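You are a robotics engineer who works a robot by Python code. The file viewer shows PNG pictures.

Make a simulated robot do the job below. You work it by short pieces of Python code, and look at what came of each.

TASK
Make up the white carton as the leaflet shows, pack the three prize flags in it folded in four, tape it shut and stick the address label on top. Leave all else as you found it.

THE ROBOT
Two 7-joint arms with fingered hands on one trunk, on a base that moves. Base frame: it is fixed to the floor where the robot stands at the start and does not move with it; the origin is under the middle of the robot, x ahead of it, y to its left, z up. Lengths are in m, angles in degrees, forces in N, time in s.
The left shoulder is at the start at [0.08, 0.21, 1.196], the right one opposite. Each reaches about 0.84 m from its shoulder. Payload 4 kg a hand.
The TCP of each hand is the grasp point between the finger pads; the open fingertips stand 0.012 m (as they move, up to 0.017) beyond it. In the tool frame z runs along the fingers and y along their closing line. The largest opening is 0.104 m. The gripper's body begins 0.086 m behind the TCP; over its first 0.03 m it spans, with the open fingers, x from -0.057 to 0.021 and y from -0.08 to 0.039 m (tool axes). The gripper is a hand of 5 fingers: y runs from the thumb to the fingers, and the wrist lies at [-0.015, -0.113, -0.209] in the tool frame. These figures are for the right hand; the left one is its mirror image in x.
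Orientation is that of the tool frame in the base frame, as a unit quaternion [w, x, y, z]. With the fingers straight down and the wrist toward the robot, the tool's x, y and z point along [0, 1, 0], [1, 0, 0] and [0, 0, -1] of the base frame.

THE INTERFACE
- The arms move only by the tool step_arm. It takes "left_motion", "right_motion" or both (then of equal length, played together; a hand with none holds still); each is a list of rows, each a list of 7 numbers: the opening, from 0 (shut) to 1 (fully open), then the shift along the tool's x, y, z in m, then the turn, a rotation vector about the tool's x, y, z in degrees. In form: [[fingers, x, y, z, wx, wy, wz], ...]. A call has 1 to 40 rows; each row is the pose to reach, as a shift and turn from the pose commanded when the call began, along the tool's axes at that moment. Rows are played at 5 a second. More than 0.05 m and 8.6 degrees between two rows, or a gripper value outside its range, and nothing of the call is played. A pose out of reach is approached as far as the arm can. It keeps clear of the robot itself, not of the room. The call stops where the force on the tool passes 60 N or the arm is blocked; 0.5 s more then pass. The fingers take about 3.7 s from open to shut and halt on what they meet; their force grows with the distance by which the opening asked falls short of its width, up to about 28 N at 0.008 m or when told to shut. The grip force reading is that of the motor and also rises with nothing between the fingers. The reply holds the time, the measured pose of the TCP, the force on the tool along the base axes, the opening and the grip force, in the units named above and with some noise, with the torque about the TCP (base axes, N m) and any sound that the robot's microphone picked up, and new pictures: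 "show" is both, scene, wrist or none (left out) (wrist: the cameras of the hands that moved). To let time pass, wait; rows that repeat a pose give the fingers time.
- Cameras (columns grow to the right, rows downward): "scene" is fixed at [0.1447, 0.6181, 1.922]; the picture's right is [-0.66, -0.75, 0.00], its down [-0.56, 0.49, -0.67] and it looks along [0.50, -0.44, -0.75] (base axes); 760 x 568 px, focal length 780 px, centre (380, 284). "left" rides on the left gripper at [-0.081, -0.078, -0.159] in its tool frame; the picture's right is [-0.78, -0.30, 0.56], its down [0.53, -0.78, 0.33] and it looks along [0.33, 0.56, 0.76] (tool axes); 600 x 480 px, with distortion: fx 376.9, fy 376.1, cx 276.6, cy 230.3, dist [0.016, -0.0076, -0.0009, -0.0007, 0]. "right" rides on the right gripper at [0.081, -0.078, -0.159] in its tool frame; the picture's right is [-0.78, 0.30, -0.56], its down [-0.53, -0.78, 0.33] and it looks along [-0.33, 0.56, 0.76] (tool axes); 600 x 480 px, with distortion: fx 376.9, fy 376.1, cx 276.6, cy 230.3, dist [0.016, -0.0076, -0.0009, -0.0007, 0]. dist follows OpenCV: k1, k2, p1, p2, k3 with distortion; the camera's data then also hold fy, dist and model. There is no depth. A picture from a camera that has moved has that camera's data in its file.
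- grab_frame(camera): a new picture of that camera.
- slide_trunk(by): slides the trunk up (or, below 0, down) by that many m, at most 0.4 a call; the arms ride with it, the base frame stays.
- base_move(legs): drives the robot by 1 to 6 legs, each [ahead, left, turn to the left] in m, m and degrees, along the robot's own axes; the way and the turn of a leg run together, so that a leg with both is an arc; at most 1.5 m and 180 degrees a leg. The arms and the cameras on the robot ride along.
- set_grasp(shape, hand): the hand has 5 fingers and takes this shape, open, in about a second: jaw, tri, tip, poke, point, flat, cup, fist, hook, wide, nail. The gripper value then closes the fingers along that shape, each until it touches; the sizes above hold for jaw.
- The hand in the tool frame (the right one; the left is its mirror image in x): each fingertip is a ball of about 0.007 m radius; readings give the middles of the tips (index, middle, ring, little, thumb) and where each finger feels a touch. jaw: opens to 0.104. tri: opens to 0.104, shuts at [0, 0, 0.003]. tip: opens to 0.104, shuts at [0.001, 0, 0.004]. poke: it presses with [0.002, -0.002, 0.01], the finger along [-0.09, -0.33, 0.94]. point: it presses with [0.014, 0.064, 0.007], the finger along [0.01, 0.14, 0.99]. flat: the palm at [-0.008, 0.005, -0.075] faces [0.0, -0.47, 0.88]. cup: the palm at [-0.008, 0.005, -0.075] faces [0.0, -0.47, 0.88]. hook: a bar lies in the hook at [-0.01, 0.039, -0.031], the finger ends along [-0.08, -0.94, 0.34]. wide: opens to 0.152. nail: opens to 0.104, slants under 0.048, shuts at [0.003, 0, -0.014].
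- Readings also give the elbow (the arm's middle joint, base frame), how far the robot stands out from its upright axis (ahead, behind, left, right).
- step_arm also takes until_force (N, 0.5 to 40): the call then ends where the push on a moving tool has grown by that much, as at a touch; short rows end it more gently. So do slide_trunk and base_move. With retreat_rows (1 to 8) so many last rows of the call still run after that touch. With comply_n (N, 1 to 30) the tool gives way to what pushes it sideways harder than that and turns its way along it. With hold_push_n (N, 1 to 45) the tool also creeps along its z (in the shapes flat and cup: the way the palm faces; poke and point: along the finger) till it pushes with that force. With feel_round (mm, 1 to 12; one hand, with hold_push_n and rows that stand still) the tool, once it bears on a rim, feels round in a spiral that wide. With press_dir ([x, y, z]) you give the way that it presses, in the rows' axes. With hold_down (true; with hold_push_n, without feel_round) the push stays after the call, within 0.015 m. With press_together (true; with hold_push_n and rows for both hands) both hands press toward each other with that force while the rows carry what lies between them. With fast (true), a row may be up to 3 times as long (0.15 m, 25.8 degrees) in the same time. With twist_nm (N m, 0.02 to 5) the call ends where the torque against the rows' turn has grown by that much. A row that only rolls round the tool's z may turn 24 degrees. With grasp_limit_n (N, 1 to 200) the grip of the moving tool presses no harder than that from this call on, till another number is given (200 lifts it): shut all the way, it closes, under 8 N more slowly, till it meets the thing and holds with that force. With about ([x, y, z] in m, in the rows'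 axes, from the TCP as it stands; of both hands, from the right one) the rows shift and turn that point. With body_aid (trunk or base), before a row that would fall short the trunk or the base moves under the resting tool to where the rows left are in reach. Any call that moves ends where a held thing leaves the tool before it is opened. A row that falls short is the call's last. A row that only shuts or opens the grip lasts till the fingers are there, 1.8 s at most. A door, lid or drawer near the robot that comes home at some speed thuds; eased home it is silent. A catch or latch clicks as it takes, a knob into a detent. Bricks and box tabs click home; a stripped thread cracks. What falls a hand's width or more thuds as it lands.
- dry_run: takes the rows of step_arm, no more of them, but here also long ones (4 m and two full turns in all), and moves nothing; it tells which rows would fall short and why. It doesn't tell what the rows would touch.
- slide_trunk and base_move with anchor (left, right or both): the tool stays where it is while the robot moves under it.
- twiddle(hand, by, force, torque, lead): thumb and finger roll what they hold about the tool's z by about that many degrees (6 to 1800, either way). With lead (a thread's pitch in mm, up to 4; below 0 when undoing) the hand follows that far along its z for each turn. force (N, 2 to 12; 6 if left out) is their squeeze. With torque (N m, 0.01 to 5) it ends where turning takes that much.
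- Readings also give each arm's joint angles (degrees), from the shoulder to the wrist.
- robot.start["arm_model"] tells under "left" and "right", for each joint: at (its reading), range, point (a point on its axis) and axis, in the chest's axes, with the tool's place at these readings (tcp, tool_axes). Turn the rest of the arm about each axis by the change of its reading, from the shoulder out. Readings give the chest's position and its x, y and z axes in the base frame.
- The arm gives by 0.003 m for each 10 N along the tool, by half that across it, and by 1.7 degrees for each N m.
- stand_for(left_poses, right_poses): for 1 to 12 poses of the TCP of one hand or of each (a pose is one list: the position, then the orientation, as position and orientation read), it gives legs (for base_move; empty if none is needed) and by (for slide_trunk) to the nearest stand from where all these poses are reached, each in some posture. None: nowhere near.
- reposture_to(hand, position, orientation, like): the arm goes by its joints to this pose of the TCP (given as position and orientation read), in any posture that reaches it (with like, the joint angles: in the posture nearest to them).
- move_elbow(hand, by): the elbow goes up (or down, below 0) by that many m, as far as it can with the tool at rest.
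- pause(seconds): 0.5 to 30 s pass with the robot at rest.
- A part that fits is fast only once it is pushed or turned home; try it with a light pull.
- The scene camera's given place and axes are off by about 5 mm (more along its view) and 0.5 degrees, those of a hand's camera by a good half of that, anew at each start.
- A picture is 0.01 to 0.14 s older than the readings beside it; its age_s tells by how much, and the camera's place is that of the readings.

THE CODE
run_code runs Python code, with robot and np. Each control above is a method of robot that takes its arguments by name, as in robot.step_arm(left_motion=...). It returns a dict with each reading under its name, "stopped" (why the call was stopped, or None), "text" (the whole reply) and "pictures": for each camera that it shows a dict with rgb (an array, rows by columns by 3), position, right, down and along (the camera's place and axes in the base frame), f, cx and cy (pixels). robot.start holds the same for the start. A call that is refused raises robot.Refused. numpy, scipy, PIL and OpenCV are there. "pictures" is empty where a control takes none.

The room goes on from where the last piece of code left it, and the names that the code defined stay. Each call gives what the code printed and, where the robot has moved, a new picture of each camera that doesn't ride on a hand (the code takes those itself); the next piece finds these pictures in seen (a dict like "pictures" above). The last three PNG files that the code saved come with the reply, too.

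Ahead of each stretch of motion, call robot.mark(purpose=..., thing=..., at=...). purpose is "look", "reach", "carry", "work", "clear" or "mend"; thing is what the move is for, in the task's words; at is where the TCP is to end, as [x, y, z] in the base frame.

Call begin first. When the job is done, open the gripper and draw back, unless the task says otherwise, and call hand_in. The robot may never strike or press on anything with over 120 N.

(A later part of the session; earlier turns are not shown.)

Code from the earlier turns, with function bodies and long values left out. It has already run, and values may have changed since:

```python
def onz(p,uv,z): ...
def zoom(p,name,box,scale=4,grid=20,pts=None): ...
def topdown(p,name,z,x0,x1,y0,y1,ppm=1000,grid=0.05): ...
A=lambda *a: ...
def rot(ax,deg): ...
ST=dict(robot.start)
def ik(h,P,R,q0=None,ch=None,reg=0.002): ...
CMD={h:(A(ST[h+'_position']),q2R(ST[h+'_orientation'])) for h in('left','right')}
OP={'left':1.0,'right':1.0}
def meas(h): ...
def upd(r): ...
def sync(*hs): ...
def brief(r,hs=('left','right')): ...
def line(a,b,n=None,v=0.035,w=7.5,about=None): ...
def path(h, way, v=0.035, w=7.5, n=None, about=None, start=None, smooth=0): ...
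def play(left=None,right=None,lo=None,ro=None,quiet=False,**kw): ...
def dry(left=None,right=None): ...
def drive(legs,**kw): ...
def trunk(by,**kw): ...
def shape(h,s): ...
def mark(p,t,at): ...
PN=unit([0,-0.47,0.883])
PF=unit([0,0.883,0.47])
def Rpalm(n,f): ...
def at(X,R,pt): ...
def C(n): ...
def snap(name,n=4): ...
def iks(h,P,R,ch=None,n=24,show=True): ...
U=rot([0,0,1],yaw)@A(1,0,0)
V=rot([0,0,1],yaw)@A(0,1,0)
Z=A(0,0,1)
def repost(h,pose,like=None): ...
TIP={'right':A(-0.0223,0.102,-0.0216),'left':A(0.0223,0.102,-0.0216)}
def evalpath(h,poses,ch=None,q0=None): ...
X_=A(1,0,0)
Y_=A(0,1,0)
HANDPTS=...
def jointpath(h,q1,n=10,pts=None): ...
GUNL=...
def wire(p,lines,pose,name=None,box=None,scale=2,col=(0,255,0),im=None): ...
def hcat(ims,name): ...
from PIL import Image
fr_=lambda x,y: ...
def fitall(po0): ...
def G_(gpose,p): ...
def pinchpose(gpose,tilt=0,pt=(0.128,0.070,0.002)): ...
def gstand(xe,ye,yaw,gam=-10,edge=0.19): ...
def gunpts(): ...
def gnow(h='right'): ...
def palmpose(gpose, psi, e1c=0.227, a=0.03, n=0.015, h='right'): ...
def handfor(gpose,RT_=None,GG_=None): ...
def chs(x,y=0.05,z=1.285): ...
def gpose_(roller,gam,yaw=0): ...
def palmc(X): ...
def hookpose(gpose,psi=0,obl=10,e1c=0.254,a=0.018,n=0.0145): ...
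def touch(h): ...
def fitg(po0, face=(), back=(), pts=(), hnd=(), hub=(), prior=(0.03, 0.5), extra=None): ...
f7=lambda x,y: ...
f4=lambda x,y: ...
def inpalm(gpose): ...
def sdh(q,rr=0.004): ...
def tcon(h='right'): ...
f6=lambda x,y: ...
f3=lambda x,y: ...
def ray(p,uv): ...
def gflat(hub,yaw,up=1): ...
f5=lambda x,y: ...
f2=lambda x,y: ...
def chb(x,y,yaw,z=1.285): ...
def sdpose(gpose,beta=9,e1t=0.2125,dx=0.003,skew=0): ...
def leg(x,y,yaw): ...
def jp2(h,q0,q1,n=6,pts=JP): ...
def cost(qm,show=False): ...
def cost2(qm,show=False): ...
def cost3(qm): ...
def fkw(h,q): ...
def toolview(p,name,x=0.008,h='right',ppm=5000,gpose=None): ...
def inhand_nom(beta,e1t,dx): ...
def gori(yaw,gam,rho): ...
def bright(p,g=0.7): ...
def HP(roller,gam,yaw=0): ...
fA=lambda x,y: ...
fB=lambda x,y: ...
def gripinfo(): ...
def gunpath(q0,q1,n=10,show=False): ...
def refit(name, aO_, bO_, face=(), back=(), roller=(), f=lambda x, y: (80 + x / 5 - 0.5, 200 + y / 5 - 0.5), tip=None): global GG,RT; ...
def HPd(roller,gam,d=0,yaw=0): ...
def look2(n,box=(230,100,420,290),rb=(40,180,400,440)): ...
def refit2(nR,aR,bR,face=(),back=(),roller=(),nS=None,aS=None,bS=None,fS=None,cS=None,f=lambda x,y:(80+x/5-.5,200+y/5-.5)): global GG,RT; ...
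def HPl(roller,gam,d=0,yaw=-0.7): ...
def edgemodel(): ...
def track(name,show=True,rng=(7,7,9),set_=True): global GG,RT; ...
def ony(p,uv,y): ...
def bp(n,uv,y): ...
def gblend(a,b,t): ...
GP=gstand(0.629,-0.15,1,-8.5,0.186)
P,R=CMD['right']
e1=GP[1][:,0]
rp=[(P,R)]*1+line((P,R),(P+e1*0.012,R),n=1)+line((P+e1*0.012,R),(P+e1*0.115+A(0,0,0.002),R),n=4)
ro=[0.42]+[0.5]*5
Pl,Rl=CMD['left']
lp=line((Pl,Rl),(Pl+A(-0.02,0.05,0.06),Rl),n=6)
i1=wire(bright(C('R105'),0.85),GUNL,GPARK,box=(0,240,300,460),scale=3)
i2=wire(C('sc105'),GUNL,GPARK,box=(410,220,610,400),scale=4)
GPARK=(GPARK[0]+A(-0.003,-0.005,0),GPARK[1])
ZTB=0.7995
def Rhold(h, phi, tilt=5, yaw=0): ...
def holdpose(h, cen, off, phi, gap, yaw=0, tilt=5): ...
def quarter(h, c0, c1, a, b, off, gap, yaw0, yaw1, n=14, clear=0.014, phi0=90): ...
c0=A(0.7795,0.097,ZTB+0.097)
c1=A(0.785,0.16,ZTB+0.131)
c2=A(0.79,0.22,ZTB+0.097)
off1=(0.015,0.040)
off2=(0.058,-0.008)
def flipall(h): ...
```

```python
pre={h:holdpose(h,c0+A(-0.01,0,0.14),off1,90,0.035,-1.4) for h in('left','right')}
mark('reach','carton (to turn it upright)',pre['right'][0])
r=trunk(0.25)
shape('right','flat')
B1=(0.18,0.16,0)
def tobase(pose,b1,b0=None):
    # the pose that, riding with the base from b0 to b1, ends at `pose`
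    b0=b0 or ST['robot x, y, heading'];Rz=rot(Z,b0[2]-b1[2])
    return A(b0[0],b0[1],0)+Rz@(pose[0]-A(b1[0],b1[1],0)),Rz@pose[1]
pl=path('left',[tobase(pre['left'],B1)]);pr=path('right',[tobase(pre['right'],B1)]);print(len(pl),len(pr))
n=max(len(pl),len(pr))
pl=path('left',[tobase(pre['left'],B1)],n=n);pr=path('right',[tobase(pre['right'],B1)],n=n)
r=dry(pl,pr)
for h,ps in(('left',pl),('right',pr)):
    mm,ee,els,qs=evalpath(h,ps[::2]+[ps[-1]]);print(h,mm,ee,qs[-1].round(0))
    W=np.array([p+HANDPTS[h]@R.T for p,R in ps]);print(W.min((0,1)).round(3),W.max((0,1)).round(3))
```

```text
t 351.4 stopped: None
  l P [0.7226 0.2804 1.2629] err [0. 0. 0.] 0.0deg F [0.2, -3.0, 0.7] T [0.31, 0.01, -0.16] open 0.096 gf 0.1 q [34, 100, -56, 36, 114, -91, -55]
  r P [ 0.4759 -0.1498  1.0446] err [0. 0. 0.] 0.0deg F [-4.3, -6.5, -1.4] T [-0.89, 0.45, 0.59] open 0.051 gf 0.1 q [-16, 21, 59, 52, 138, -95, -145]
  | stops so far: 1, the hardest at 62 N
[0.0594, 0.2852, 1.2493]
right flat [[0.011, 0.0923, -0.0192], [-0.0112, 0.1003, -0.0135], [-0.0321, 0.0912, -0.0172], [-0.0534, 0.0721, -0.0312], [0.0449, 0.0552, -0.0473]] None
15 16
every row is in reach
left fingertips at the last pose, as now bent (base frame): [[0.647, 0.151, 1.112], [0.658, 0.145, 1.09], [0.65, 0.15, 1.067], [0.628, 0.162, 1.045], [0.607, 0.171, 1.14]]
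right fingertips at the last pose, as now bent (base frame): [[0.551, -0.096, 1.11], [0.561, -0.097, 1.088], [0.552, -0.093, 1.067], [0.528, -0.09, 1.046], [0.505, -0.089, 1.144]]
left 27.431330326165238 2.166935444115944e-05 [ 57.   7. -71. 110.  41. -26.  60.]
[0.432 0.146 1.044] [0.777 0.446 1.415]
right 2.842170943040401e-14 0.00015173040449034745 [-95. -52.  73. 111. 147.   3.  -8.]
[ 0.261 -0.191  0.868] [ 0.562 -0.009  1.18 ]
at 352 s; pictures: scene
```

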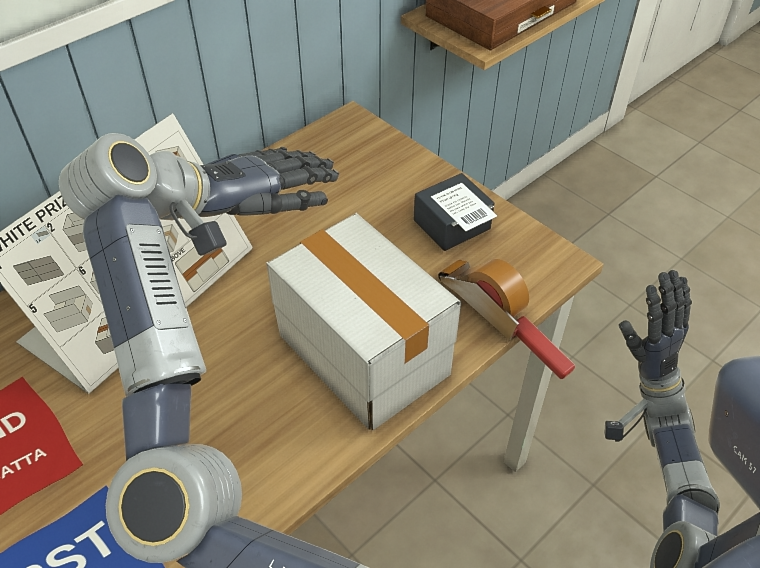

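```python
for h in('right','left'):
    so=iks(h,*tobase(pre[h],B1),n=30)
q1,_,_,el=ik('right',*tobase(pre['right'],B1),A(20,-10,-15,110,90,-35,-5));print(q1.round(0),el)
J=jointpath('right',q1);print(J.min((0,1)).round(3),J.max((0,1)).round(3))
ch=chb(0.18,0.16,0,1.25)
for h,q0 in(('right',q1),('left',A(57,7,-71,110,41,-26,60))):
    mm,ee,els,qs=evalpath(h,[pre[h]]+flipall(h)[::3],ch,q0);print(h,mm,ee);print(qs[::2].round(0))
```

```text
r [-101.  -66.   66.  111.  104.   17.   46.] elbow [ 0.   -0.21  1.14] margin 0
r [-93. -48.  75. 111.  49.  -4.  87.] elbow [-0.02 -0.15  1.05] margin 14
r [ 52.   3. -37. 111.  69. -48.  32.] elbow [0.05 0.06 0.95] margin 36
r [  36.    2.  -20.  111. -111.   48. -149.] elbow [0.05 0.06 0.95] margin 23
r [ 22.   2.  -6. 111.  69. -49.  31.] elbow [0.05 0.07 0.95] margin 36
r [   7.    2.    9.  111. -112.   49. -149.] elbow [0.05 0.07 0.95] margin 23
r [  1.   2.  15. 111.  68. -49.  31.] elbow [0.05 0.07 0.95] margin 36
r [-16.   2.  33. 111.  68. -50.  30.] elbow [0.06 0.07 0.95] margin 36
r [-45.   4.  63. 111.  67. -52.  29.] elbow [0.07 0.08 0.95] margin 36
r [-54.  50. 106. 111.  43. -91.   2.] elbow [0.24 0.21 1.06] margin 24
l [-79.  50. 105. 110.  41. -67.   2.] elbow [0.15 0.23 1.06] margin 28
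l [-66.   5.  59. 110.  47. -34.  44.] elbow [0.19 0.44 0.95] margin 37
l [-30.   3.  21. 110.  45. -32.  48.] elbow [0.2  0.46 0.95] margin 37
l [-13.   3.   3. 110.  45. -31.  49.] elbow [0.2  0.46 0.95] margin 37
l [  -6.    3.   -4.  110. -135.   31. -130.] elbow [0.2  0.46 0.95] margin 29
l [ 17.   3. -28. 110.  44. -30.  51.] elbow [0.2  0.47 0.95] margin 37
l [  20.    3.  -31.  110. -136.   30. -129.] elbow [0.2  0.47 0.95] margin 28
l [ 65.  28. -94. 110.   7. -17. 111.] elbow [0.29 0.57 0.98] margin 37
[ 25.   2. -10. 111.  69. -49.  31.] [0.0522 0.0664 0.9492]
[ 0.272 -0.186  0.858] [ 0.573 -0.059  1.18 ]
right 18.831905722617066 3.67727143867457e-05
[[ 26.   1. -10. 111.  69. -49.  31.]
 [ 19.   5. -16. 103.  48. -47.  53.]
 [ 10.  46. -15.  81.  39. -91.  99.]
 [  4.  62. -17.  44.  44. -92. 100.]
 [ 11.  22. -19.  90.  34. -59.  81.]
 [ 11.   6. -17.  81.  92. -24.   1.]
 [  0.  27. -11.  89.  28. -69.  90.]
 [ -5.  54.  -8.  46.  35. -90. 103.]]
left 1.4210854715202004e-14 0.16852192852155756
[[ 58.   6. -72. 110.  42. -27.  58.]
 [102. -34. -91. 101.  30. -55.  32.]
 [107. -66. -95. 102. -28. -68.  61.]
 [107. -66. -91.  97. -38. -66.  74.]
 [107. -40. -90.  99.  11. -58.  46.]
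 [107. -21. -90.  83.  71. -43.  -4.]
 [107. -41. -90. 104.   5. -64.  53.]
 [107. -44. -90. 100. -15. -73.  77.]]
at 352 s; pictures: none, as the robot has not moved
```

```python
ql,_,_,el=ik('left',*tobase(pre['left'],B1),A(17,3,-28,110,44,-30,51))
J=jointpath('left',ql);print(J.min((0,1)).round(3),J.max((0,1)).round(3))
q1,_,_,el=ik('right',*tobase(pre['right'],B1),A(20,2,-5,111,69,-49,31))
if J[:,:,2].min()>1.02:
    pl_=tobase(pre['left'],B1);pr_=tobase(pre['right'],B1)
    r=repost('right',pr_,q1)
    r=repost('left',pl_,ql)
    r=drive([leg(*B1)])
    snap('sc106')
```

```text
[0.432 0.046 1.044] [0.784 0.445 1.439]
t 356.9 stopped: None
  r P [ 0.4989 -0.017   1.0987] err [-0.1 -0.4 -0.1] 0.4deg F [-3.6, -6.1, 1.5] T [-0.32, 0.31, 0.65] open 0.0 gf 0.1 q [12, 1, 3, 111, 68, -48, 31]
  | stops so far: 1, the hardest at 62 N
t 363.1 stopped: None
  l P [0.5525 0.1232 1.0988] err [-0.   0.3  0. ] 0.0deg F [-5.2, -5.0, -2.5] T [-0.28, -0.33, 0.87] open 0.096 gf 0.0 q [-65, 77, 121, 110, 26, -85, -23]
  | stops so far: 1, the hardest at 62 N
t 365.1 stopped: None
  l P [0.7025 0.1735 1.0982] err [0. 0. 0.] 0.0deg F [-4.8, -6.4, -3.5] T [-0.28, -0.43, 1.09] open 0.096 gf 0.1 q [-65, 77, 120, 110, 26, -85, -23]
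  r P [0.6991 0.022  1.0977] err [0. 0. 0.] 0.0deg F [-2.1, -7.2, 2.6] T [-0.57, 0.46, 0.91] open 0.0 gf 0.1 q [12, 1, 3, 111, 68, -48, 31]
  | stops so far: 1, the hardest at 62 N
[0.1781, 0.1599, 0.0] [0.182, 0.1584, 1.2496]
at 365 s; pictures: scene
```

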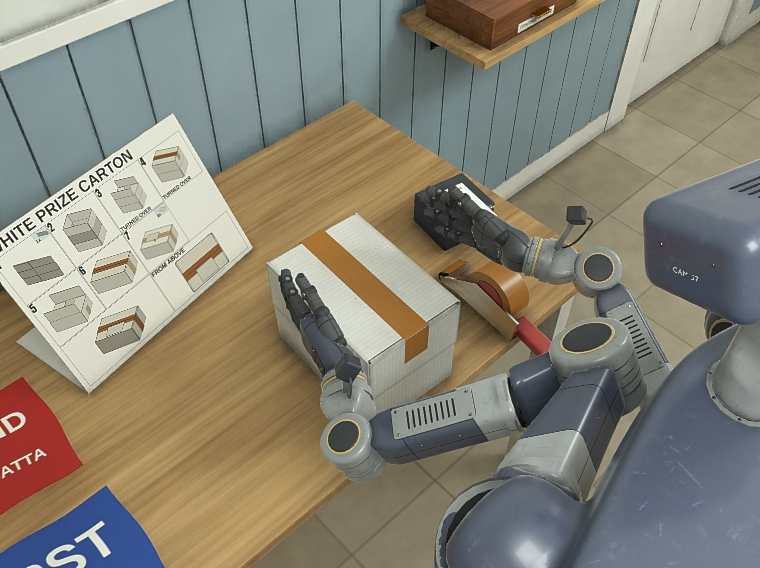

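```python
print(ST['left_elbow'],ST['right_elbow'])
mark('mend','left elbow (posture for turning the carton)',CMD['left'][0])
r=upd(robot.move_elbow(hand='left',by=-0.3));brief(r,['left']);print(ST['left_elbow'])
```

```text
[0.364, 0.094, 1.195] [0.248, -0.047, 0.949]
t 367.9 stopped: None
  l P [0.7014 0.1748 1.0989] err [-1.1  1.3  0.7] 0.2deg F [-3.3, -6.8, -2.4] T [-0.06, -0.39, 0.95] open 0.096 gf 0.0 q [-64, 4, 57, 110, 47, -33, 43]
  | left hand out of reach, approached as far as the arm can: row 1
  | stops so far: 1, the hardest at 62 N
[0.249, 0.351, 0.95]
at 368 s; pictures: scene
```

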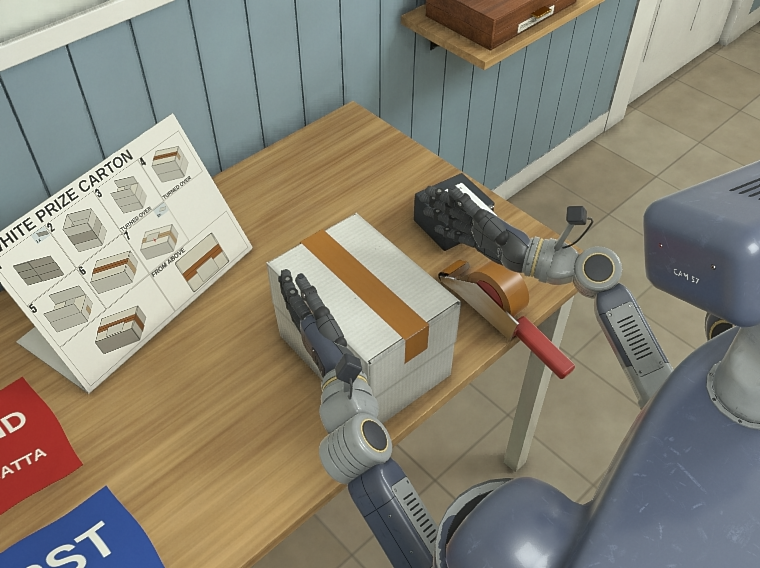

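```python
ql,_,_,el=ik('left',*CMD['left'],A(15,3,-22,110,45,-31,48));print(ql.round(0))
r=repost('left',CMD['left'],ql)
ap={}
for h in('left','right'):
    ap[h]=path(h,[holdpose(h,c0+A(-0.004,0,0.03),off1,90,0.028,-1.4),holdpose(h,c0,off1,90,0.014,-1.4)],n=5,smooth=0.5)+[holdpose(h,c0,off1,90,g_,-1.4) for g_ in(0.004,-0.002,-0.005,-0.005)]
q1_={h:quarter(h,c0,c1,0.131,0.097,off1,-0.005,-1.4,0) for h in ap}
r=dry(ap['left']+q1_['left'],ap['right']+q1_['right'])
```

```text
[ 13.   3. -24. 110.  45. -30.  50.]
t 370.6 stopped: None
  l P [0.7027 0.174  1.0984] err [0.2 0.5 0.2] 0.2deg F [-2.5, -6.1, -2.2] T [-0.24, -0.35, 0.71] open 0.096 gf 0.0 q [8, 3, -18, 110, 45, -30, 49]
  | stops so far: 1, the hardest at 62 N
every row is in reach
left fingertips at the last pose, as now bent (base frame): [[0.859, 0.255, 0.922], [0.836, 0.254, 0.911], [0.814, 0.255, 0.92], [0.792, 0.259, 0.945], [0.887, 0.26, 0.968]]
right fingertips at the last pose, as now bent (base frame): [[0.858, 0.067, 0.924], [0.835, 0.068, 0.912], [0.813, 0.067, 0.921], [0.791, 0.065, 0.946], [0.887, 0.062, 0.968]]
at 371 s; pictures: scene
```

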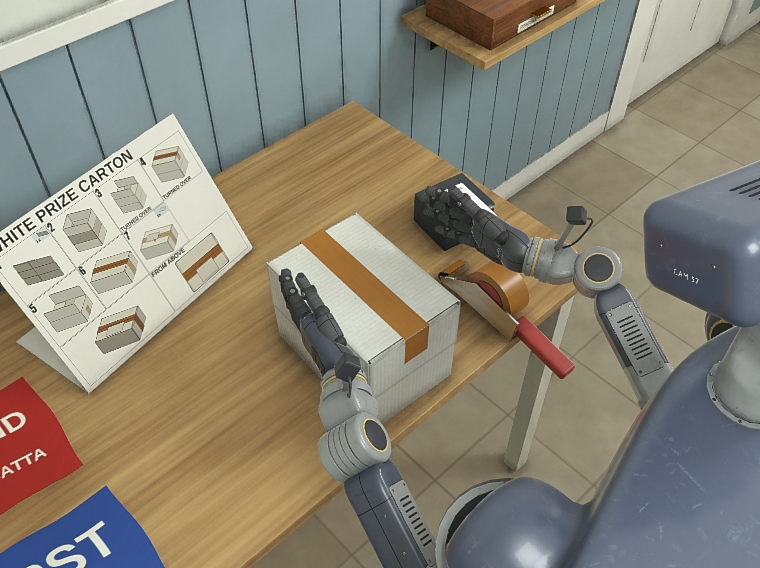

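```python
print(ST['left_fingertips'],ST['right_fingertips'],OP)
mark('reach','carton (to turn it upright)',ap['right'][-1][0])
r=play(ap['left'][:5],ap['right'][:5],lo=1.0,ro=1.0)
F0={h:A(ST[h+'_ft_force']) for h in ap}
print(ST['left_fingertips'],ST['right_fingertips'])
r=play(ap['left'][5:],ap['right'][5:],lo=1.0,ro=1.0)
print({h:(A(ST[h+'_ft_force'])-F0[h]).round(1) for h in ap})
```

```text
[[-0.0117, 0.096, -0.0245], [0.0113, 0.1062, -0.0196], [0.0334, 0.0977, -0.0243], [0.0552, 0.0765, -0.037], [-0.0402, 0.0569, -0.0477]] [[0.0115, 0.0954, -0.0245], [-0.0108, 0.1058, -0.0186], [-0.0329, 0.0981, -0.0244], [-0.0547, 0.0753, -0.0366], [0.0412, 0.0566, -0.0463]] {'left': 1.0, 'right': 1.0}
t 372.7 stopped: None
  l P [0.7107 0.152  0.9589] err [ 0.3 -0.4  0.1] 0.2deg F [-2.3, -6.3, -2.8] T [-0.14, -0.31, 0.61] open 0.096 gf 0.0 q [6, 0, -20, 86, 103, -18, -14]
  r P [0.7066 0.0472 0.9598] err [-1.2  2.2  1. ] 0.2deg F [-1.7, -6.9, 2.9] T [-0.47, 0.37, 0.7] open 0.0 gf 0.1 q [10, -3, 0, 88, 95, -38, -7]
  | left joints allow a turn about the tool's z of: [0.0, 0.0]
  | right joints allow a turn about the tool's z of: [190.0, -140.0]
  | stops so far: 1, the hardest at 62 N
[[-0.0117, 0.096, -0.0245], [0.0113, 0.1062, -0.0196], [0.0334, 0.0977, -0.0243], [0.0552, 0.0765, -0.037], [-0.0402, 0.0569, -0.0477]] [[0.0115, 0.0954, -0.0245], [-0.0108, 0.1058, -0.0186], [-0.0329, 0.0981, -0.0244], [-0.0547, 0.0753, -0.0366], [0.0412, 0.0566, -0.0463]]
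t 374.0 stopped: None
  l P [0.7112 0.1362 0.9589] err [1.3 2.8 0.1] 0.9deg F [-3.3, -0.3, -2.3] T [-0.02, -0.31, 1.02] open 0.0 gf 0.0 q [4, 0, -22, 85, 108, -14, -19]
  r P [0.7082 0.0629 0.9598] err [-0.  -1.1  1. ] 1.0deg F [-0.4, -12.9, 3.4] T [-0.75, 0.33, 0.46] open 0.0 gf 0.1 q [8, -4, -2, 89, 97, -34, -9]
  | left_touch: [[-0.0125, 0.0952, -0.0204], [0.0098, 0.106, -0.0163], [0.0327, 0.0955, -0.0207], -, -]
  | right_touch: [[0.0119, 0.0951, -0.0214], [-0.0095, 0.1065, -0.0162], [-0.0326, 0.0967, -0.0199], -, -]
  | left joints allow a turn about the tool's z of: [0.0, 0.0]
  | right joints allow a turn about the tool's z of: [0.0, -150.0]
  | stops so far: 1, the hardest at 62 N
{'left': array([-1. ,  6. ,  0.5]), 'right': array([ 1.3, -6. ,  0.5])}
at 374 s; pictures: scene
```

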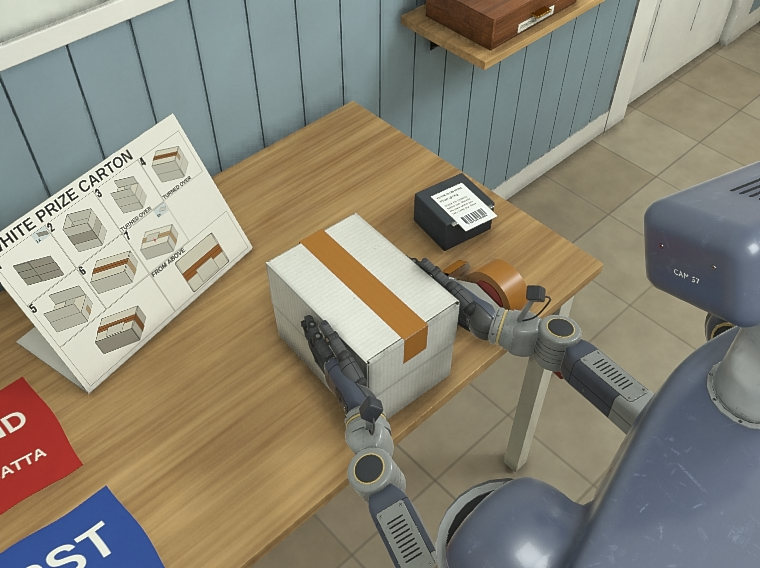

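```python
q1_={h:[holdpose(h,c0,off1,90,-0.0085,-1.4)]+quarter(h,c0,c1,0.131,0.097,off1,-0.0085,-1.4,0,n=18) for h in ap}
r=dry(q1_['left'],q1_['right'])
if 'every row' in r['text']:
    mark('work','carton (first quarter turn)',q1_['right'][-1][0])
    r=play(q1_['left'],q1_['right'],lo=1.0,ro=1.0)
    snap('sc107');snap('L107');snap('R107')
    hcat([Image.fromarray(C('L107')['rgb']),Image.fromarray(C('R107')['rgb'])],'a.png')
```

```text
every row is in reach
left fingertips at the last pose, as now bent (base frame): [[0.859, 0.253, 0.922], [0.837, 0.253, 0.91], [0.814, 0.253, 0.92], [0.792, 0.255, 0.945], [0.887, 0.256, 0.968]]
right fingertips at the last pose, as now bent (base frame): [[0.858, 0.069, 0.923], [0.836, 0.069, 0.911], [0.813, 0.069, 0.921], [0.791, 0.068, 0.946], [0.887, 0.065, 0.968]]
t 378.5 stopped: None
  l P [0.849  0.1967 1.003 ] err [1.7 5.5 2.1] 2.0deg F [1.0, 5.9, 3.0] T [1.45, -0.53, -0.29] open 0.0 gf 0.0 q [0, 71, -12, 26, 40, -93, 98]
  r P [0.848  0.1235 1.0035] err [ 0.7 -5.3  2.6] 2.4deg F [-0.9, -16.9, 8.8] T [-1.08, -0.2, 0.25] open 0.0 gf 0.1 q [-2, 71, -3, 26, 31, -94, 97]
  | left_touch: [[-0.0118, 0.0924, -0.0187], [0.0098, 0.1039, -0.0137], [0.0319, 0.0948, -0.0191], -, -]
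  | right_touch: [[0.0112, 0.0939, -0.0206], [-0.0098, 0.1038, -0.0144], [-0.0319, 0.0954, -0.0187], -, -]
  | left joints allow a turn about the tool's z of: [140.0, -10.0]
  | right joints allow a turn about the tool's z of: [10.0, -140.0]
  | stops so far: 1, the hardest at 62 N
at 378 s; pictures: scene, a.png
```

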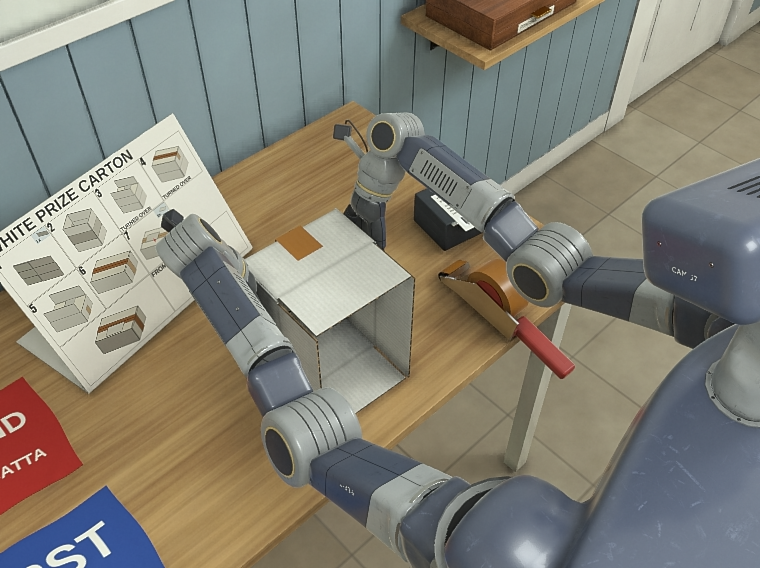

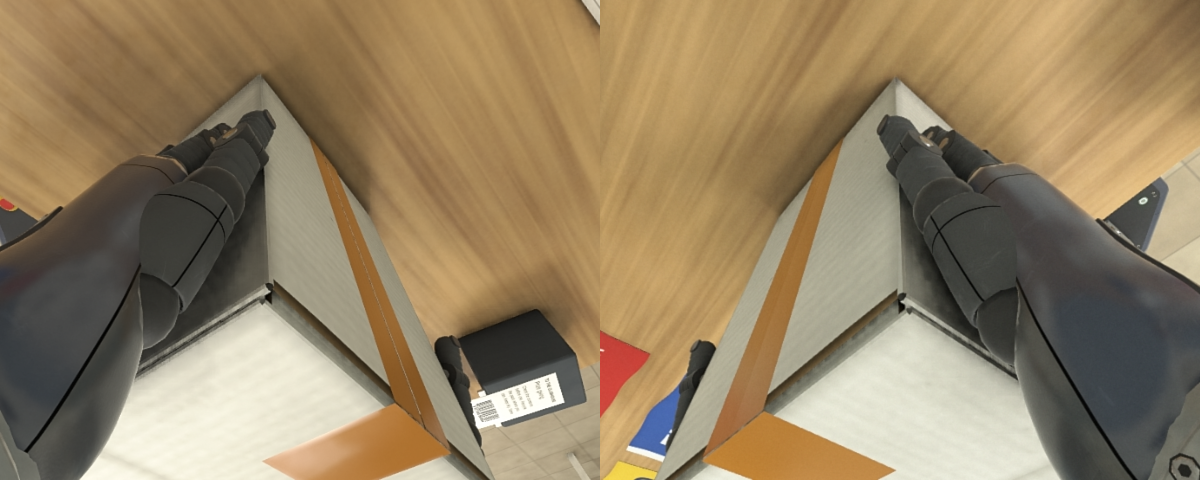

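```python
topdown(C('sc107'),'a.png',1.061,0.62,0.95,0.0,0.32,2400,0.02)
rg={}
for h in('left','right'):
    a=holdpose(h,c1,off1,0,0.014);b=holdpose(h,c1,off2,90,0.016)
    rg[h]=line(CMD[h],a,n=2)+line(a,b,n=13,about=TIP[h])+[holdpose(h,c1,off2,90,g_) for g_ in(0.004,-0.004,-0.008,-0.008)]
q2_={h:quarter(h,c1,c2,0.097,0.131,off2,-0.008,0,0,n=18) for h in rg}
r=dry(rg['left']+q2_['left'],rg['right']+q2_['right'])
```

```text
every row is in reach
left fingertips at the last pose, as now bent (base frame): [[0.816, 0.311, 0.845], [0.794, 0.311, 0.834], [0.772, 0.311, 0.844], [0.749, 0.316, 0.868], [0.844, 0.317, 0.891]]
right fingertips at the last pose, as now bent (base frame): [[0.816, 0.131, 0.846], [0.794, 0.132, 0.835], [0.772, 0.13, 0.845], [0.748, 0.127, 0.87], [0.843, 0.125, 0.891]]
at 378 s; pictures: scene, a.png
```

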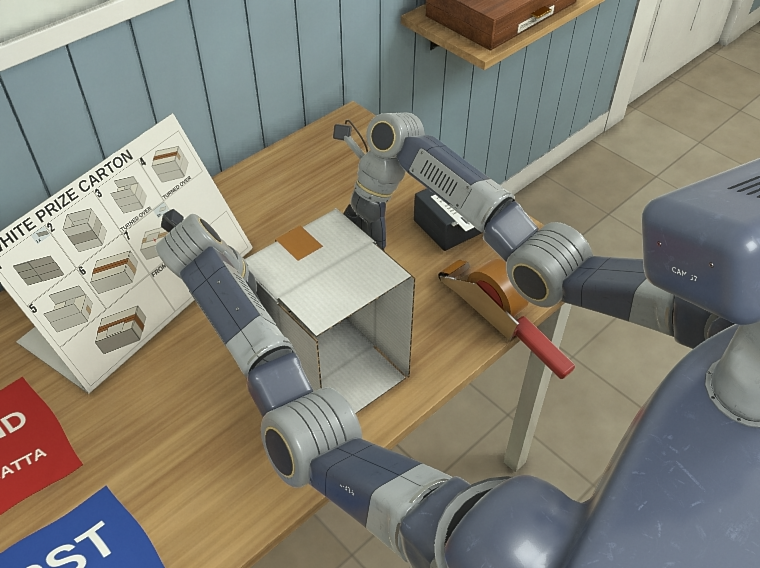

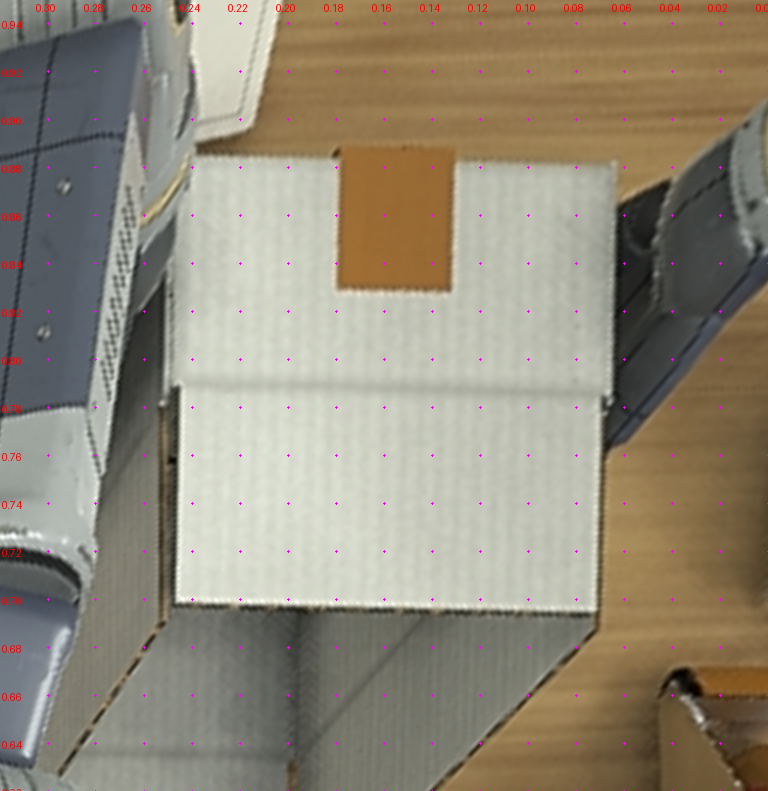

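```python
mark('reach','carton (grip for the second quarter turn)',rg['right'][-1][0])
r=play(rg['left'],rg['right'],lo=1.0,ro=1.0)
```

```text
t 382.8 stopped: None
  l P [0.7599 0.1981 0.9446] err [ 2.3  6.4 -0.2] 1.7deg F [-4.7, 2.7, -3.5] T [-0.03, -0.48, 1.3] open 0.0 gf 0.0 q [9, 6, -16, 76, 109, -22, -19]
  r P [0.7585 0.1256 0.9458] err [ 0.9 -2.7  1. ] 1.5deg F [-1.5, -14.8, 3.1] T [-0.56, 0.06, 0.43] open 0.0 gf 0.1 q [0, 5, -5, 76, 108, -23, -19]
  | left_touch: [[-0.0119, 0.0942, -0.0191], [0.0108, 0.1038, -0.0152], [0.033, 0.0949, -0.019], -, -]
  | right_touch: [[0.0114, 0.0968, -0.0207], [-0.0108, 0.106, -0.0168], [-0.0319, 0.0972, -0.0206], -, [0.0388, 0.0543, -0.0399]]
  | left joints allow a turn about the tool's z of: [0.0, 0.0]
  | right joints allow a turn about the tool's z of: [0.0, 0.0]
  | stops so far: 1, the hardest at 62 N
at 383 s; pictures: scene
```

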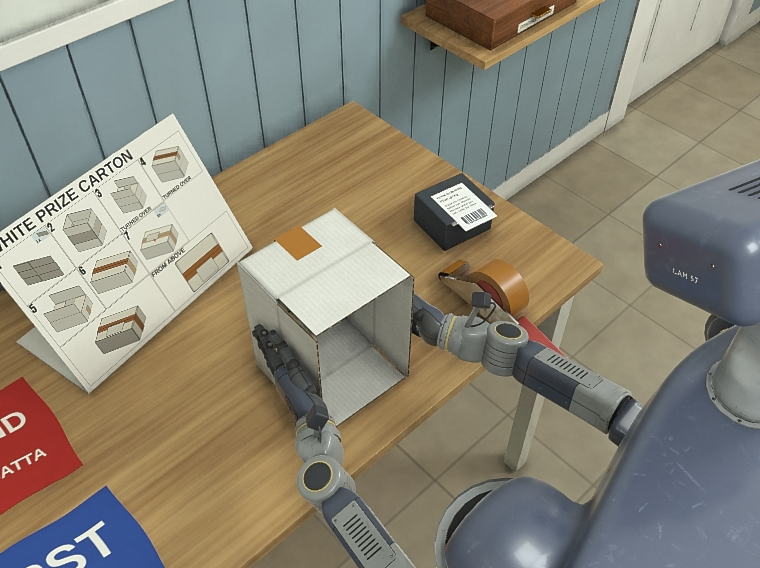

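```python
c2=A(0.785,0.22,ZTB+0.098)
q2_={h:quarter(h,c1,c2,0.098,0.131,off2,-0.008,0,0,n=18,clear=0.016) for h in rg}
r=dry(q2_['left'],q2_['right'])
if 'every row' in r['text']:
    mark('work','carton (second quarter turn)',q2_['right'][-1][0])
    r=play(q2_['left'],q2_['right'],lo=1.0,ro=1.0)
    snap('sc108');snap('L108');snap('R108')
    hcat([Image.fromarray(C('L108')['rgb']),Image.fromarray(C('R108')['rgb'])],'a.png')
    zoom(C('sc108'),'b.png',(220,220,440,450),scale=4,grid=None)
```

```text
every row is in reach
left fingertips at the last pose, as now bent (base frame): [[0.811, 0.311, 0.846], [0.788, 0.312, 0.834], [0.766, 0.312, 0.844], [0.744, 0.316, 0.869], [0.839, 0.317, 0.891]]
right fingertips at the last pose, as now bent (base frame): [[0.81, 0.127, 0.847], [0.788, 0.128, 0.835], [0.765, 0.129, 0.845], [0.743, 0.127, 0.871], [0.838, 0.125, 0.892]]
t 387.1 stopped: None
  l P [0.8006 0.2575 0.9256] err [1.3 5.8 0.7] 1.7deg F [-1.6, 7.1, 2.7] T [1.52, -0.27, -0.02] open 0.096 gf 0.1 q [9, 54, -16, 44, 41, -95, 94]
  r P [0.7994 0.1844 0.9253] err [ 0.1 -3.9  0.4] 1.9deg F [0.5, -16.9, 1.9] T [-0.7, -0.13, 0.34] open 0.0 gf 0.0 q [-8, 55, -5, 41, 31, -90, 103]
  | left_touch: [[-0.0115, 0.0923, -0.0188], [0.0117, 0.1039, -0.014], [0.0318, 0.0949, -0.0187], -, -]
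  | right_touch: [[0.0116, 0.0935, -0.0188], [-0.0108, 0.1049, -0.015], [-0.0322, 0.0952, -0.018], -, -]
  | left joints allow a turn about the tool's z of: [140.0, -20.0]
  | right joints allow a turn about the tool's z of: [20.0, -150.0]
  | stops so far: 1, the hardest at 62 N
at 387 s; pictures: scene, a.png, b.png
```

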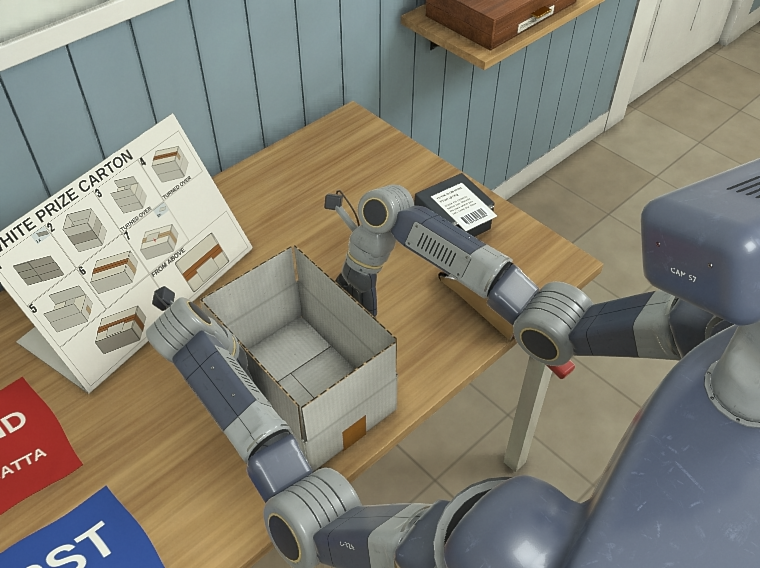

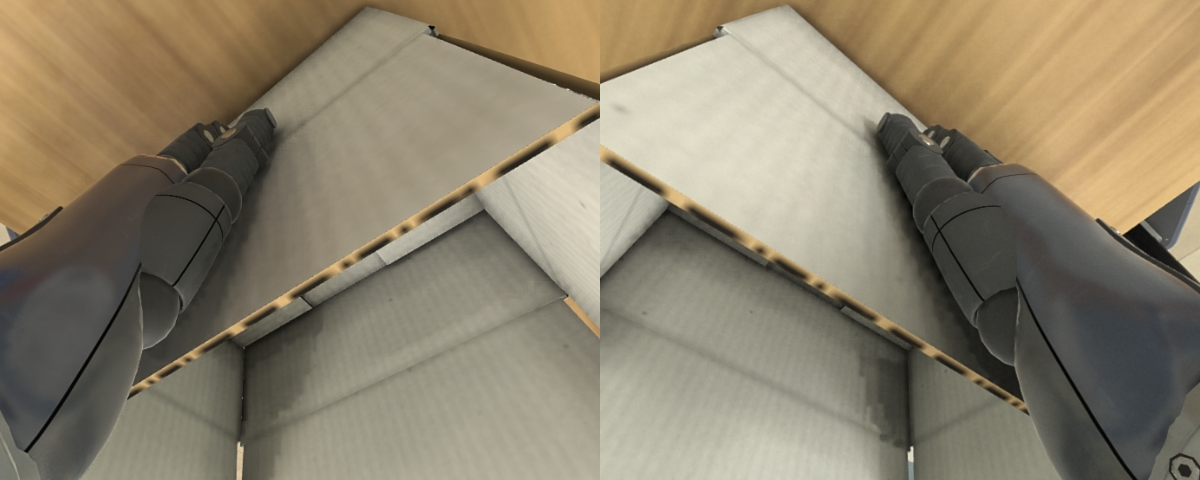

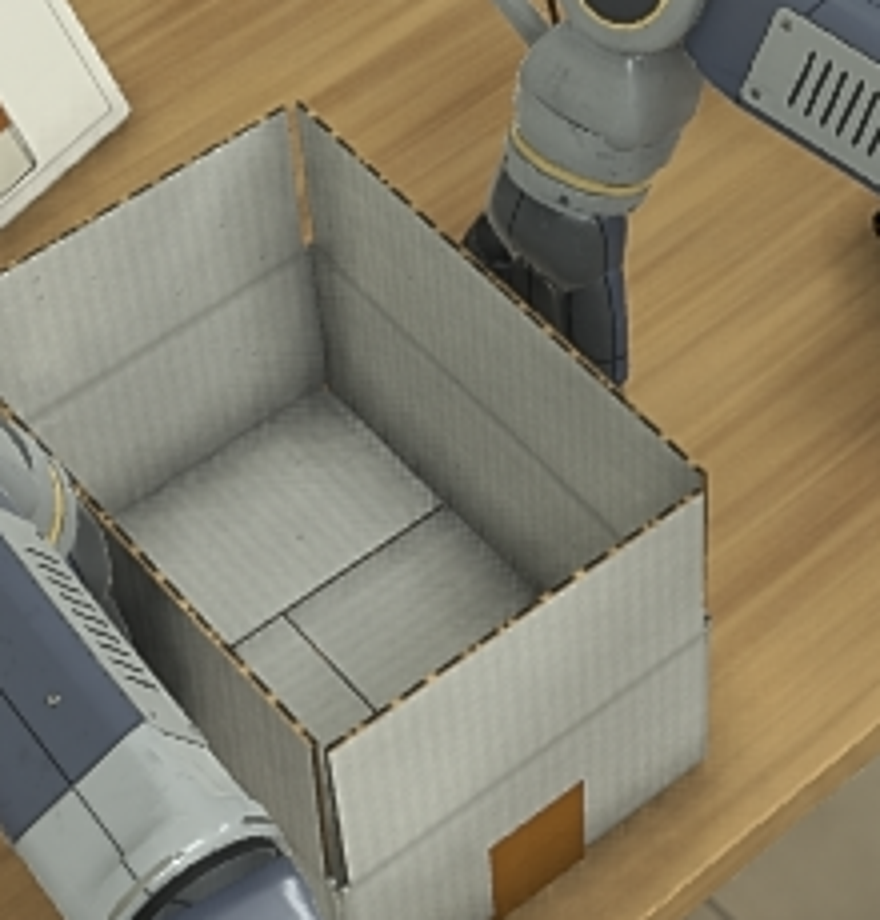

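```python
topdown(C('sc105'),'a.png',0.801,0.55,1.2,0.45,1.05,1400,0.05)
def Rpin(h,pitch=0,yaw=0,roll=0):
    # fingers down, thumb toward the robot; pitch>0 tips the fingers ahead
    R0=np.stack([Y_,X_,-Z],1);return rot(Z,yaw)@rot(X_,roll)@rot(Y_,-pitch)@R0
B2=(0.19,0.71,0)
wait={'left':(A(0.66,0.86,1.04),Rpin('left',12)),'right':(A(0.66,0.56,1.04),Rpin('right',12))}
rel={}
for h,sg in(('left',1),('right',-1)):
    P,R=CMD[h]
    rel[h]=path(h,[(P+A(0,sg*0.025,0.01),R),(P+A(-0.03,sg*0.05,0.14),rot(Y_,-12)@R),tobase(wait[h],B2)],n=18,smooth=0.6)
    mm,ee,els,qs=evalpath(h,rel[h][::3]+[rel[h][-1]]);print(h,mm,ee);print(qs.round(0))
    W=np.array([p+HANDPTS[h]@R.T for p,R in rel[h]])
    inside=(W[...,0]>0.64)&(W[...,0]<0.93)&(W[...,1]>0.115)&(W[...,1]<0.325)
    print([round(W[i][inside[i]][:,2].min(),3) if inside[i].any() else None for i in range(len(W))])
r=dry(rel['left'],rel['right'])
```

```text
left 8.646026139169663 7.287097130695357e-06
[[  13.   55.  -17.   47.   44.  -98.   94.]
 [  22.   55.  -22.   70.   51. -106.  102.]
 [  29.   57.  -35.   81.   52. -105.   93.]
 [  35.   58.  -48.   93.   49. -102.   83.]
 [  41.   61.  -62.  105.   44.  -98.   75.]
 [  47.   62.  -74.  118.   35.  -92.   67.]
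 [  52.   63.  -84.  125.   26.  -88.   61.]]
[None, None, None, None, None, None, None, None, None, np.float64(1.248), np.float64(1.247), np.float64(1.093), np.float64(1.096), np.float64(1.099), np.float64(1.1), np.float64(1.072), np.float64(1.077), np.float64(1.08)]
right 7.361348274543346 7.460761713984169e-06
[[  -5.   54.   -5.   46.   34.  -94.  102.]
 [   0.   53.   -9.   71.   37. -105.  109.]
 [   9.   53.  -23.   81.   38. -108.   98.]
 [  18.   54.  -38.   92.   37. -107.   86.]
 [  29.   55.  -53.  104.   35. -103.   74.]
 [  41.   56.  -68.  117.   29.  -97.   63.]
 [  51.   56.  -79.  125.   22.  -91.   54.]]
[None, None, None, None, None, None, None, None, None, None, None, None, None, None, None, None, None, None]
every row is in reach
left fingertips at the last pose, as now bent (base frame): [[0.737, 0.298, 1.084], [0.748, 0.321, 1.081], [0.738, 0.342, 1.083], [0.715, 0.365, 1.092], [0.694, 0.269, 1.098]]
right fingertips at the last pose, as now bent (base frame): [[0.735, 0.024, 1.086], [0.747, 0.001, 1.083], [0.738, -0.02, 1.085], [0.712, -0.043, 1.093], [0.693, 0.053, 1.099]]
at 387 s; pictures: scene, a.png
```

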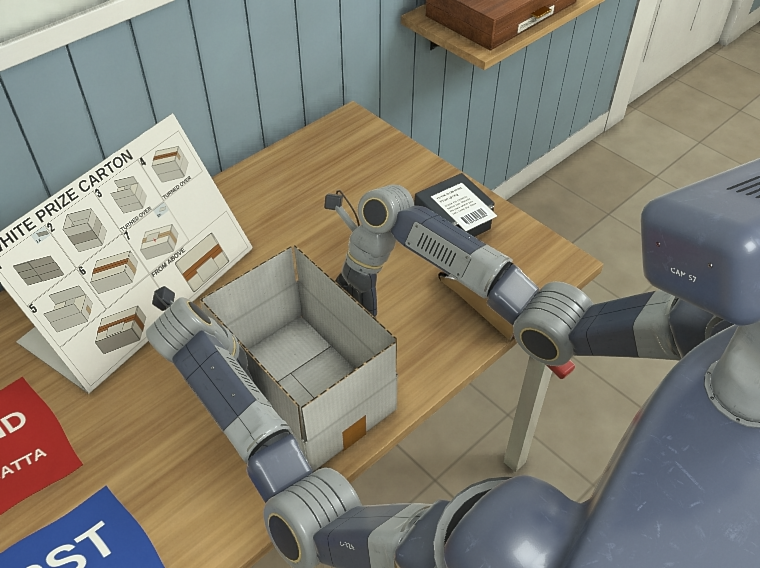

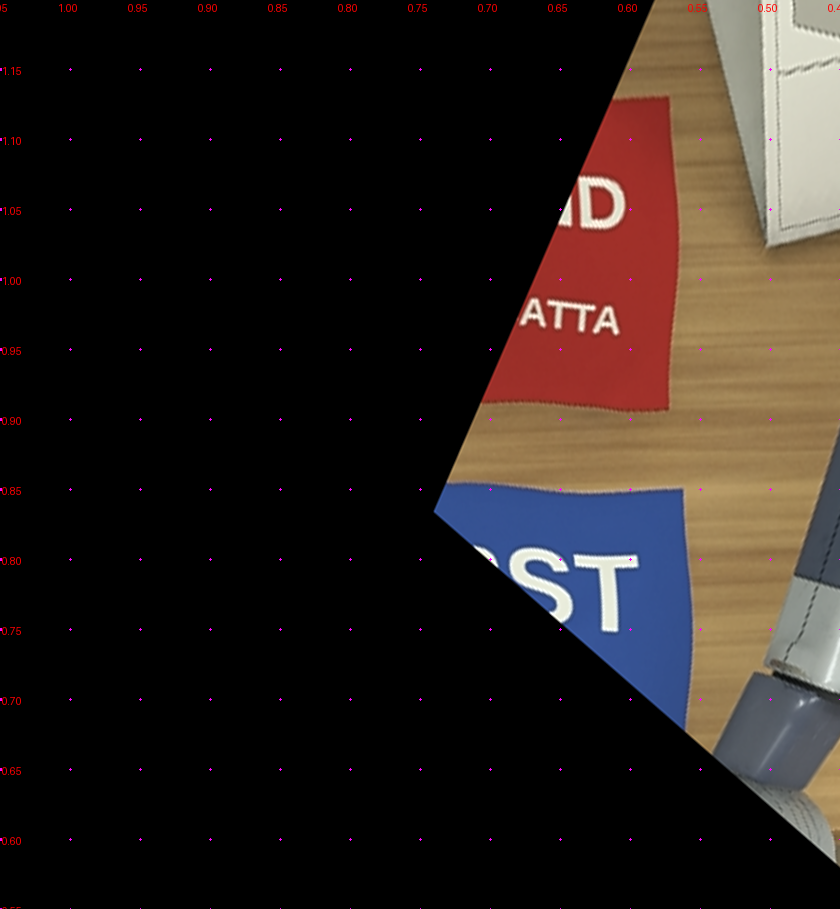

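```python
wait={'left':(A(0.69,0.86,1.04),Rpin('left',10)),'right':(A(0.69,0.56,1.04),Rpin('right',10))}
for h,sg in(('left',1),('right',-1)):
    P,R=CMD[h]
    rel[h]=path(h,[(P+A(0,sg*0.025,0.01),R),(P+A(-0.03,sg*0.05,0.14),rot(Y_,-12)@R),tobase(wait[h],B2)],n=18,smooth=0.6)
r=dry(rel['left'],rel['right'])
if 'every row' in r['text']:
    mark('clear','carton (upright)',rel['right'][-1][0])
    r=play(rel['left'],rel['right'],lo=1.0,ro=1.0)
    snap('sc109')
    mark('reach','blue flag',wait['right'][0])
    shape('left','jaw');shape('right','jaw')
    r=drive([leg(*B2)])
    snap('sc110');snap('L110');snap('R110')
    hcat([Image.fromarray(C('L110')['rgb']),Image.fromarray(C('R110')['rgb'])],'a.png')
```

```text
every row is in reach
left fingertips at the last pose, as now bent (base frame): [[0.769, 0.298, 1.08], [0.779, 0.321, 1.077], [0.77, 0.342, 1.08], [0.747, 0.365, 1.09], [0.726, 0.269, 1.096]]
right fingertips at the last pose, as now bent (base frame): [[0.767, 0.024, 1.083], [0.779, 0.001, 1.08], [0.769, -0.02, 1.082], [0.744, -0.043, 1.091], [0.725, 0.053, 1.097]]
t 391.2 stopped: None
  l P [0.6783 0.3098 1.0404] err [ 0.2 -0.1  0.4] 0.3deg F [0.3, -0.3, 2.0] T [0.16, 0.31, 0.04] open 0.096 gf 0.1 q [38, 42, -59, 118, 15, -95, 36]
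  r P [0.6768 0.0124 1.0419] err [-1.3  2.5  1.9] 0.2deg F [0.1, -0.6, 0.8] T [0.06, 0.17, 0.03] open 0.096 gf 0.0 q [29, 36, -48, 118, 9, -98, 28]
  | left joints allow a turn about the tool's z of: [220.0, -30.0]
  | right joints allow a turn about the tool's z of: [200.0, -220.0]
  | stops so far: 1, the hardest at 62 N
left jaw [[-0.006, 0.0615, 0.0024], [0.0109, 0.064, 0.0043], [0.028, 0.064, -0.0011], [0.0453, 0.0603, -0.0214], [-0.0069, -0.053, 0.0041]] None
right jaw [[0.0062, 0.0612, 0.0022], [-0.0108, 0.0608, 0.0038], [-0.028, 0.0628, -0.0002], [-0.0445, 0.0593, -0.0217], [0.0084, -0.0524, 0.0027]] None
t 396.1 stopped: None
  l P [0.6914 0.8632 1.0403] err [0. 0. 0.] 0.0deg F [0.0, -0.6, 1.5] T [0.16, 0.15, -0.01] open 0.096 gf 0.1 q [37, 43, -59, 118, 15, -95, 36]
  r P [0.6902 0.5661 1.0422] err [0. 0. 0.] 0.0deg F [-0.8, 0.8, 0.4] T [-0.22, -0.08, -0.13] open 0.0971 gf 0.1 q [29, 36, -48, 118, 9, -97, 28]
  | stops so far: 1, the hardest at 62 N
[0.1905, 0.7115, 0.2] [0.1939, 0.715, 1.2492]
at 397 s; pictures: scene, a.png
```

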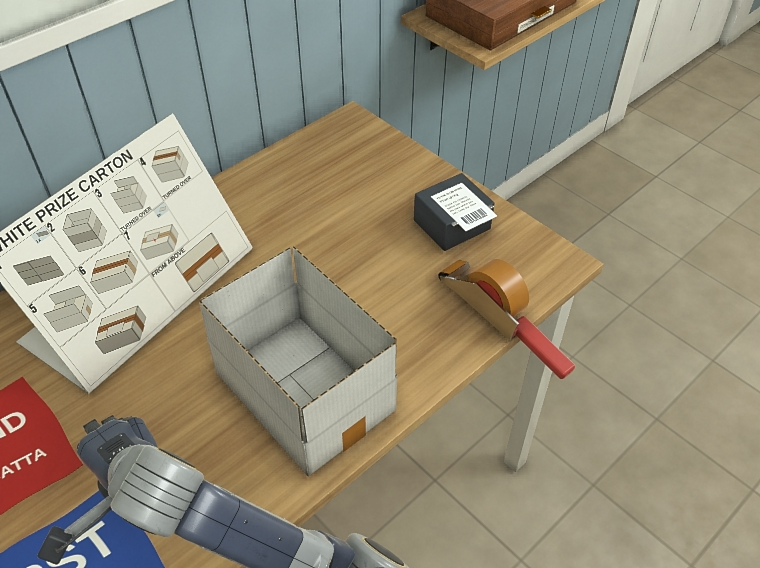

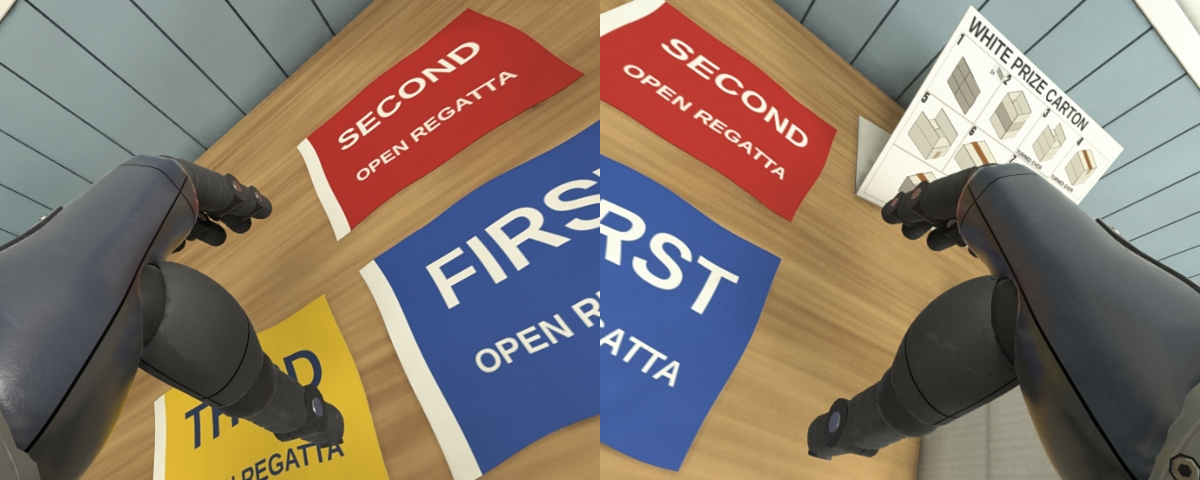

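```python
a=topdown(C('L110'),'a.png',0.801,0.55,1.2,0.48,1.3,1100,0.05)
b=topdown(C('R110'),'b.png',0.801,0.55,1.2,0.3,1.0,1100,0.05)
hcat([a,b],'a.png')
for n,uvs in(('L110',[(359.5,271),(463,484),(298,145),(338,240),(469,9),(584,74),(325,294),(154,402)]),('R110',[(181,258),(79,471),(237,128),(192,221),(65,1)])):
    for uv in uvs: print(n,uv,onz(C(n),uv,0.801).round(4))
topdown(C('sc110'),'b.png',0.993,0.6,0.96,0.08,0.36,2400,0.02)
```

```text
L110 (359.5, 271) [0.8412 0.8805 0.801 ]
L110 (463, 484) [0.6194 0.8748 0.801 ]
L110 (298, 145) [1.1239 0.8885 0.801 ]
L110 (338, 240) [0.8996 0.8898 0.801 ]
L110 (469, 9) [1.1284 0.5757 0.801 ]
L110 (584, 74) [0.9088 0.5748 0.801 ]
L110 (325, 294) [0.8381 0.9327 0.801 ]
L110 (154, 402) [0.828  1.2533 0.801 ]
R110 (181, 258) [0.8523 0.5644 0.801 ]
R110 (79, 471) [0.6293 0.5628 0.801 ]
R110 (237, 128) [1.1364 0.5753 0.801 ]
R110 (192, 221) [0.9101 0.5726 0.801 ]
R110 (65, 1) [1.1241 0.8689 0.801 ]
at 397 s; pictures: a.png, b.png
```

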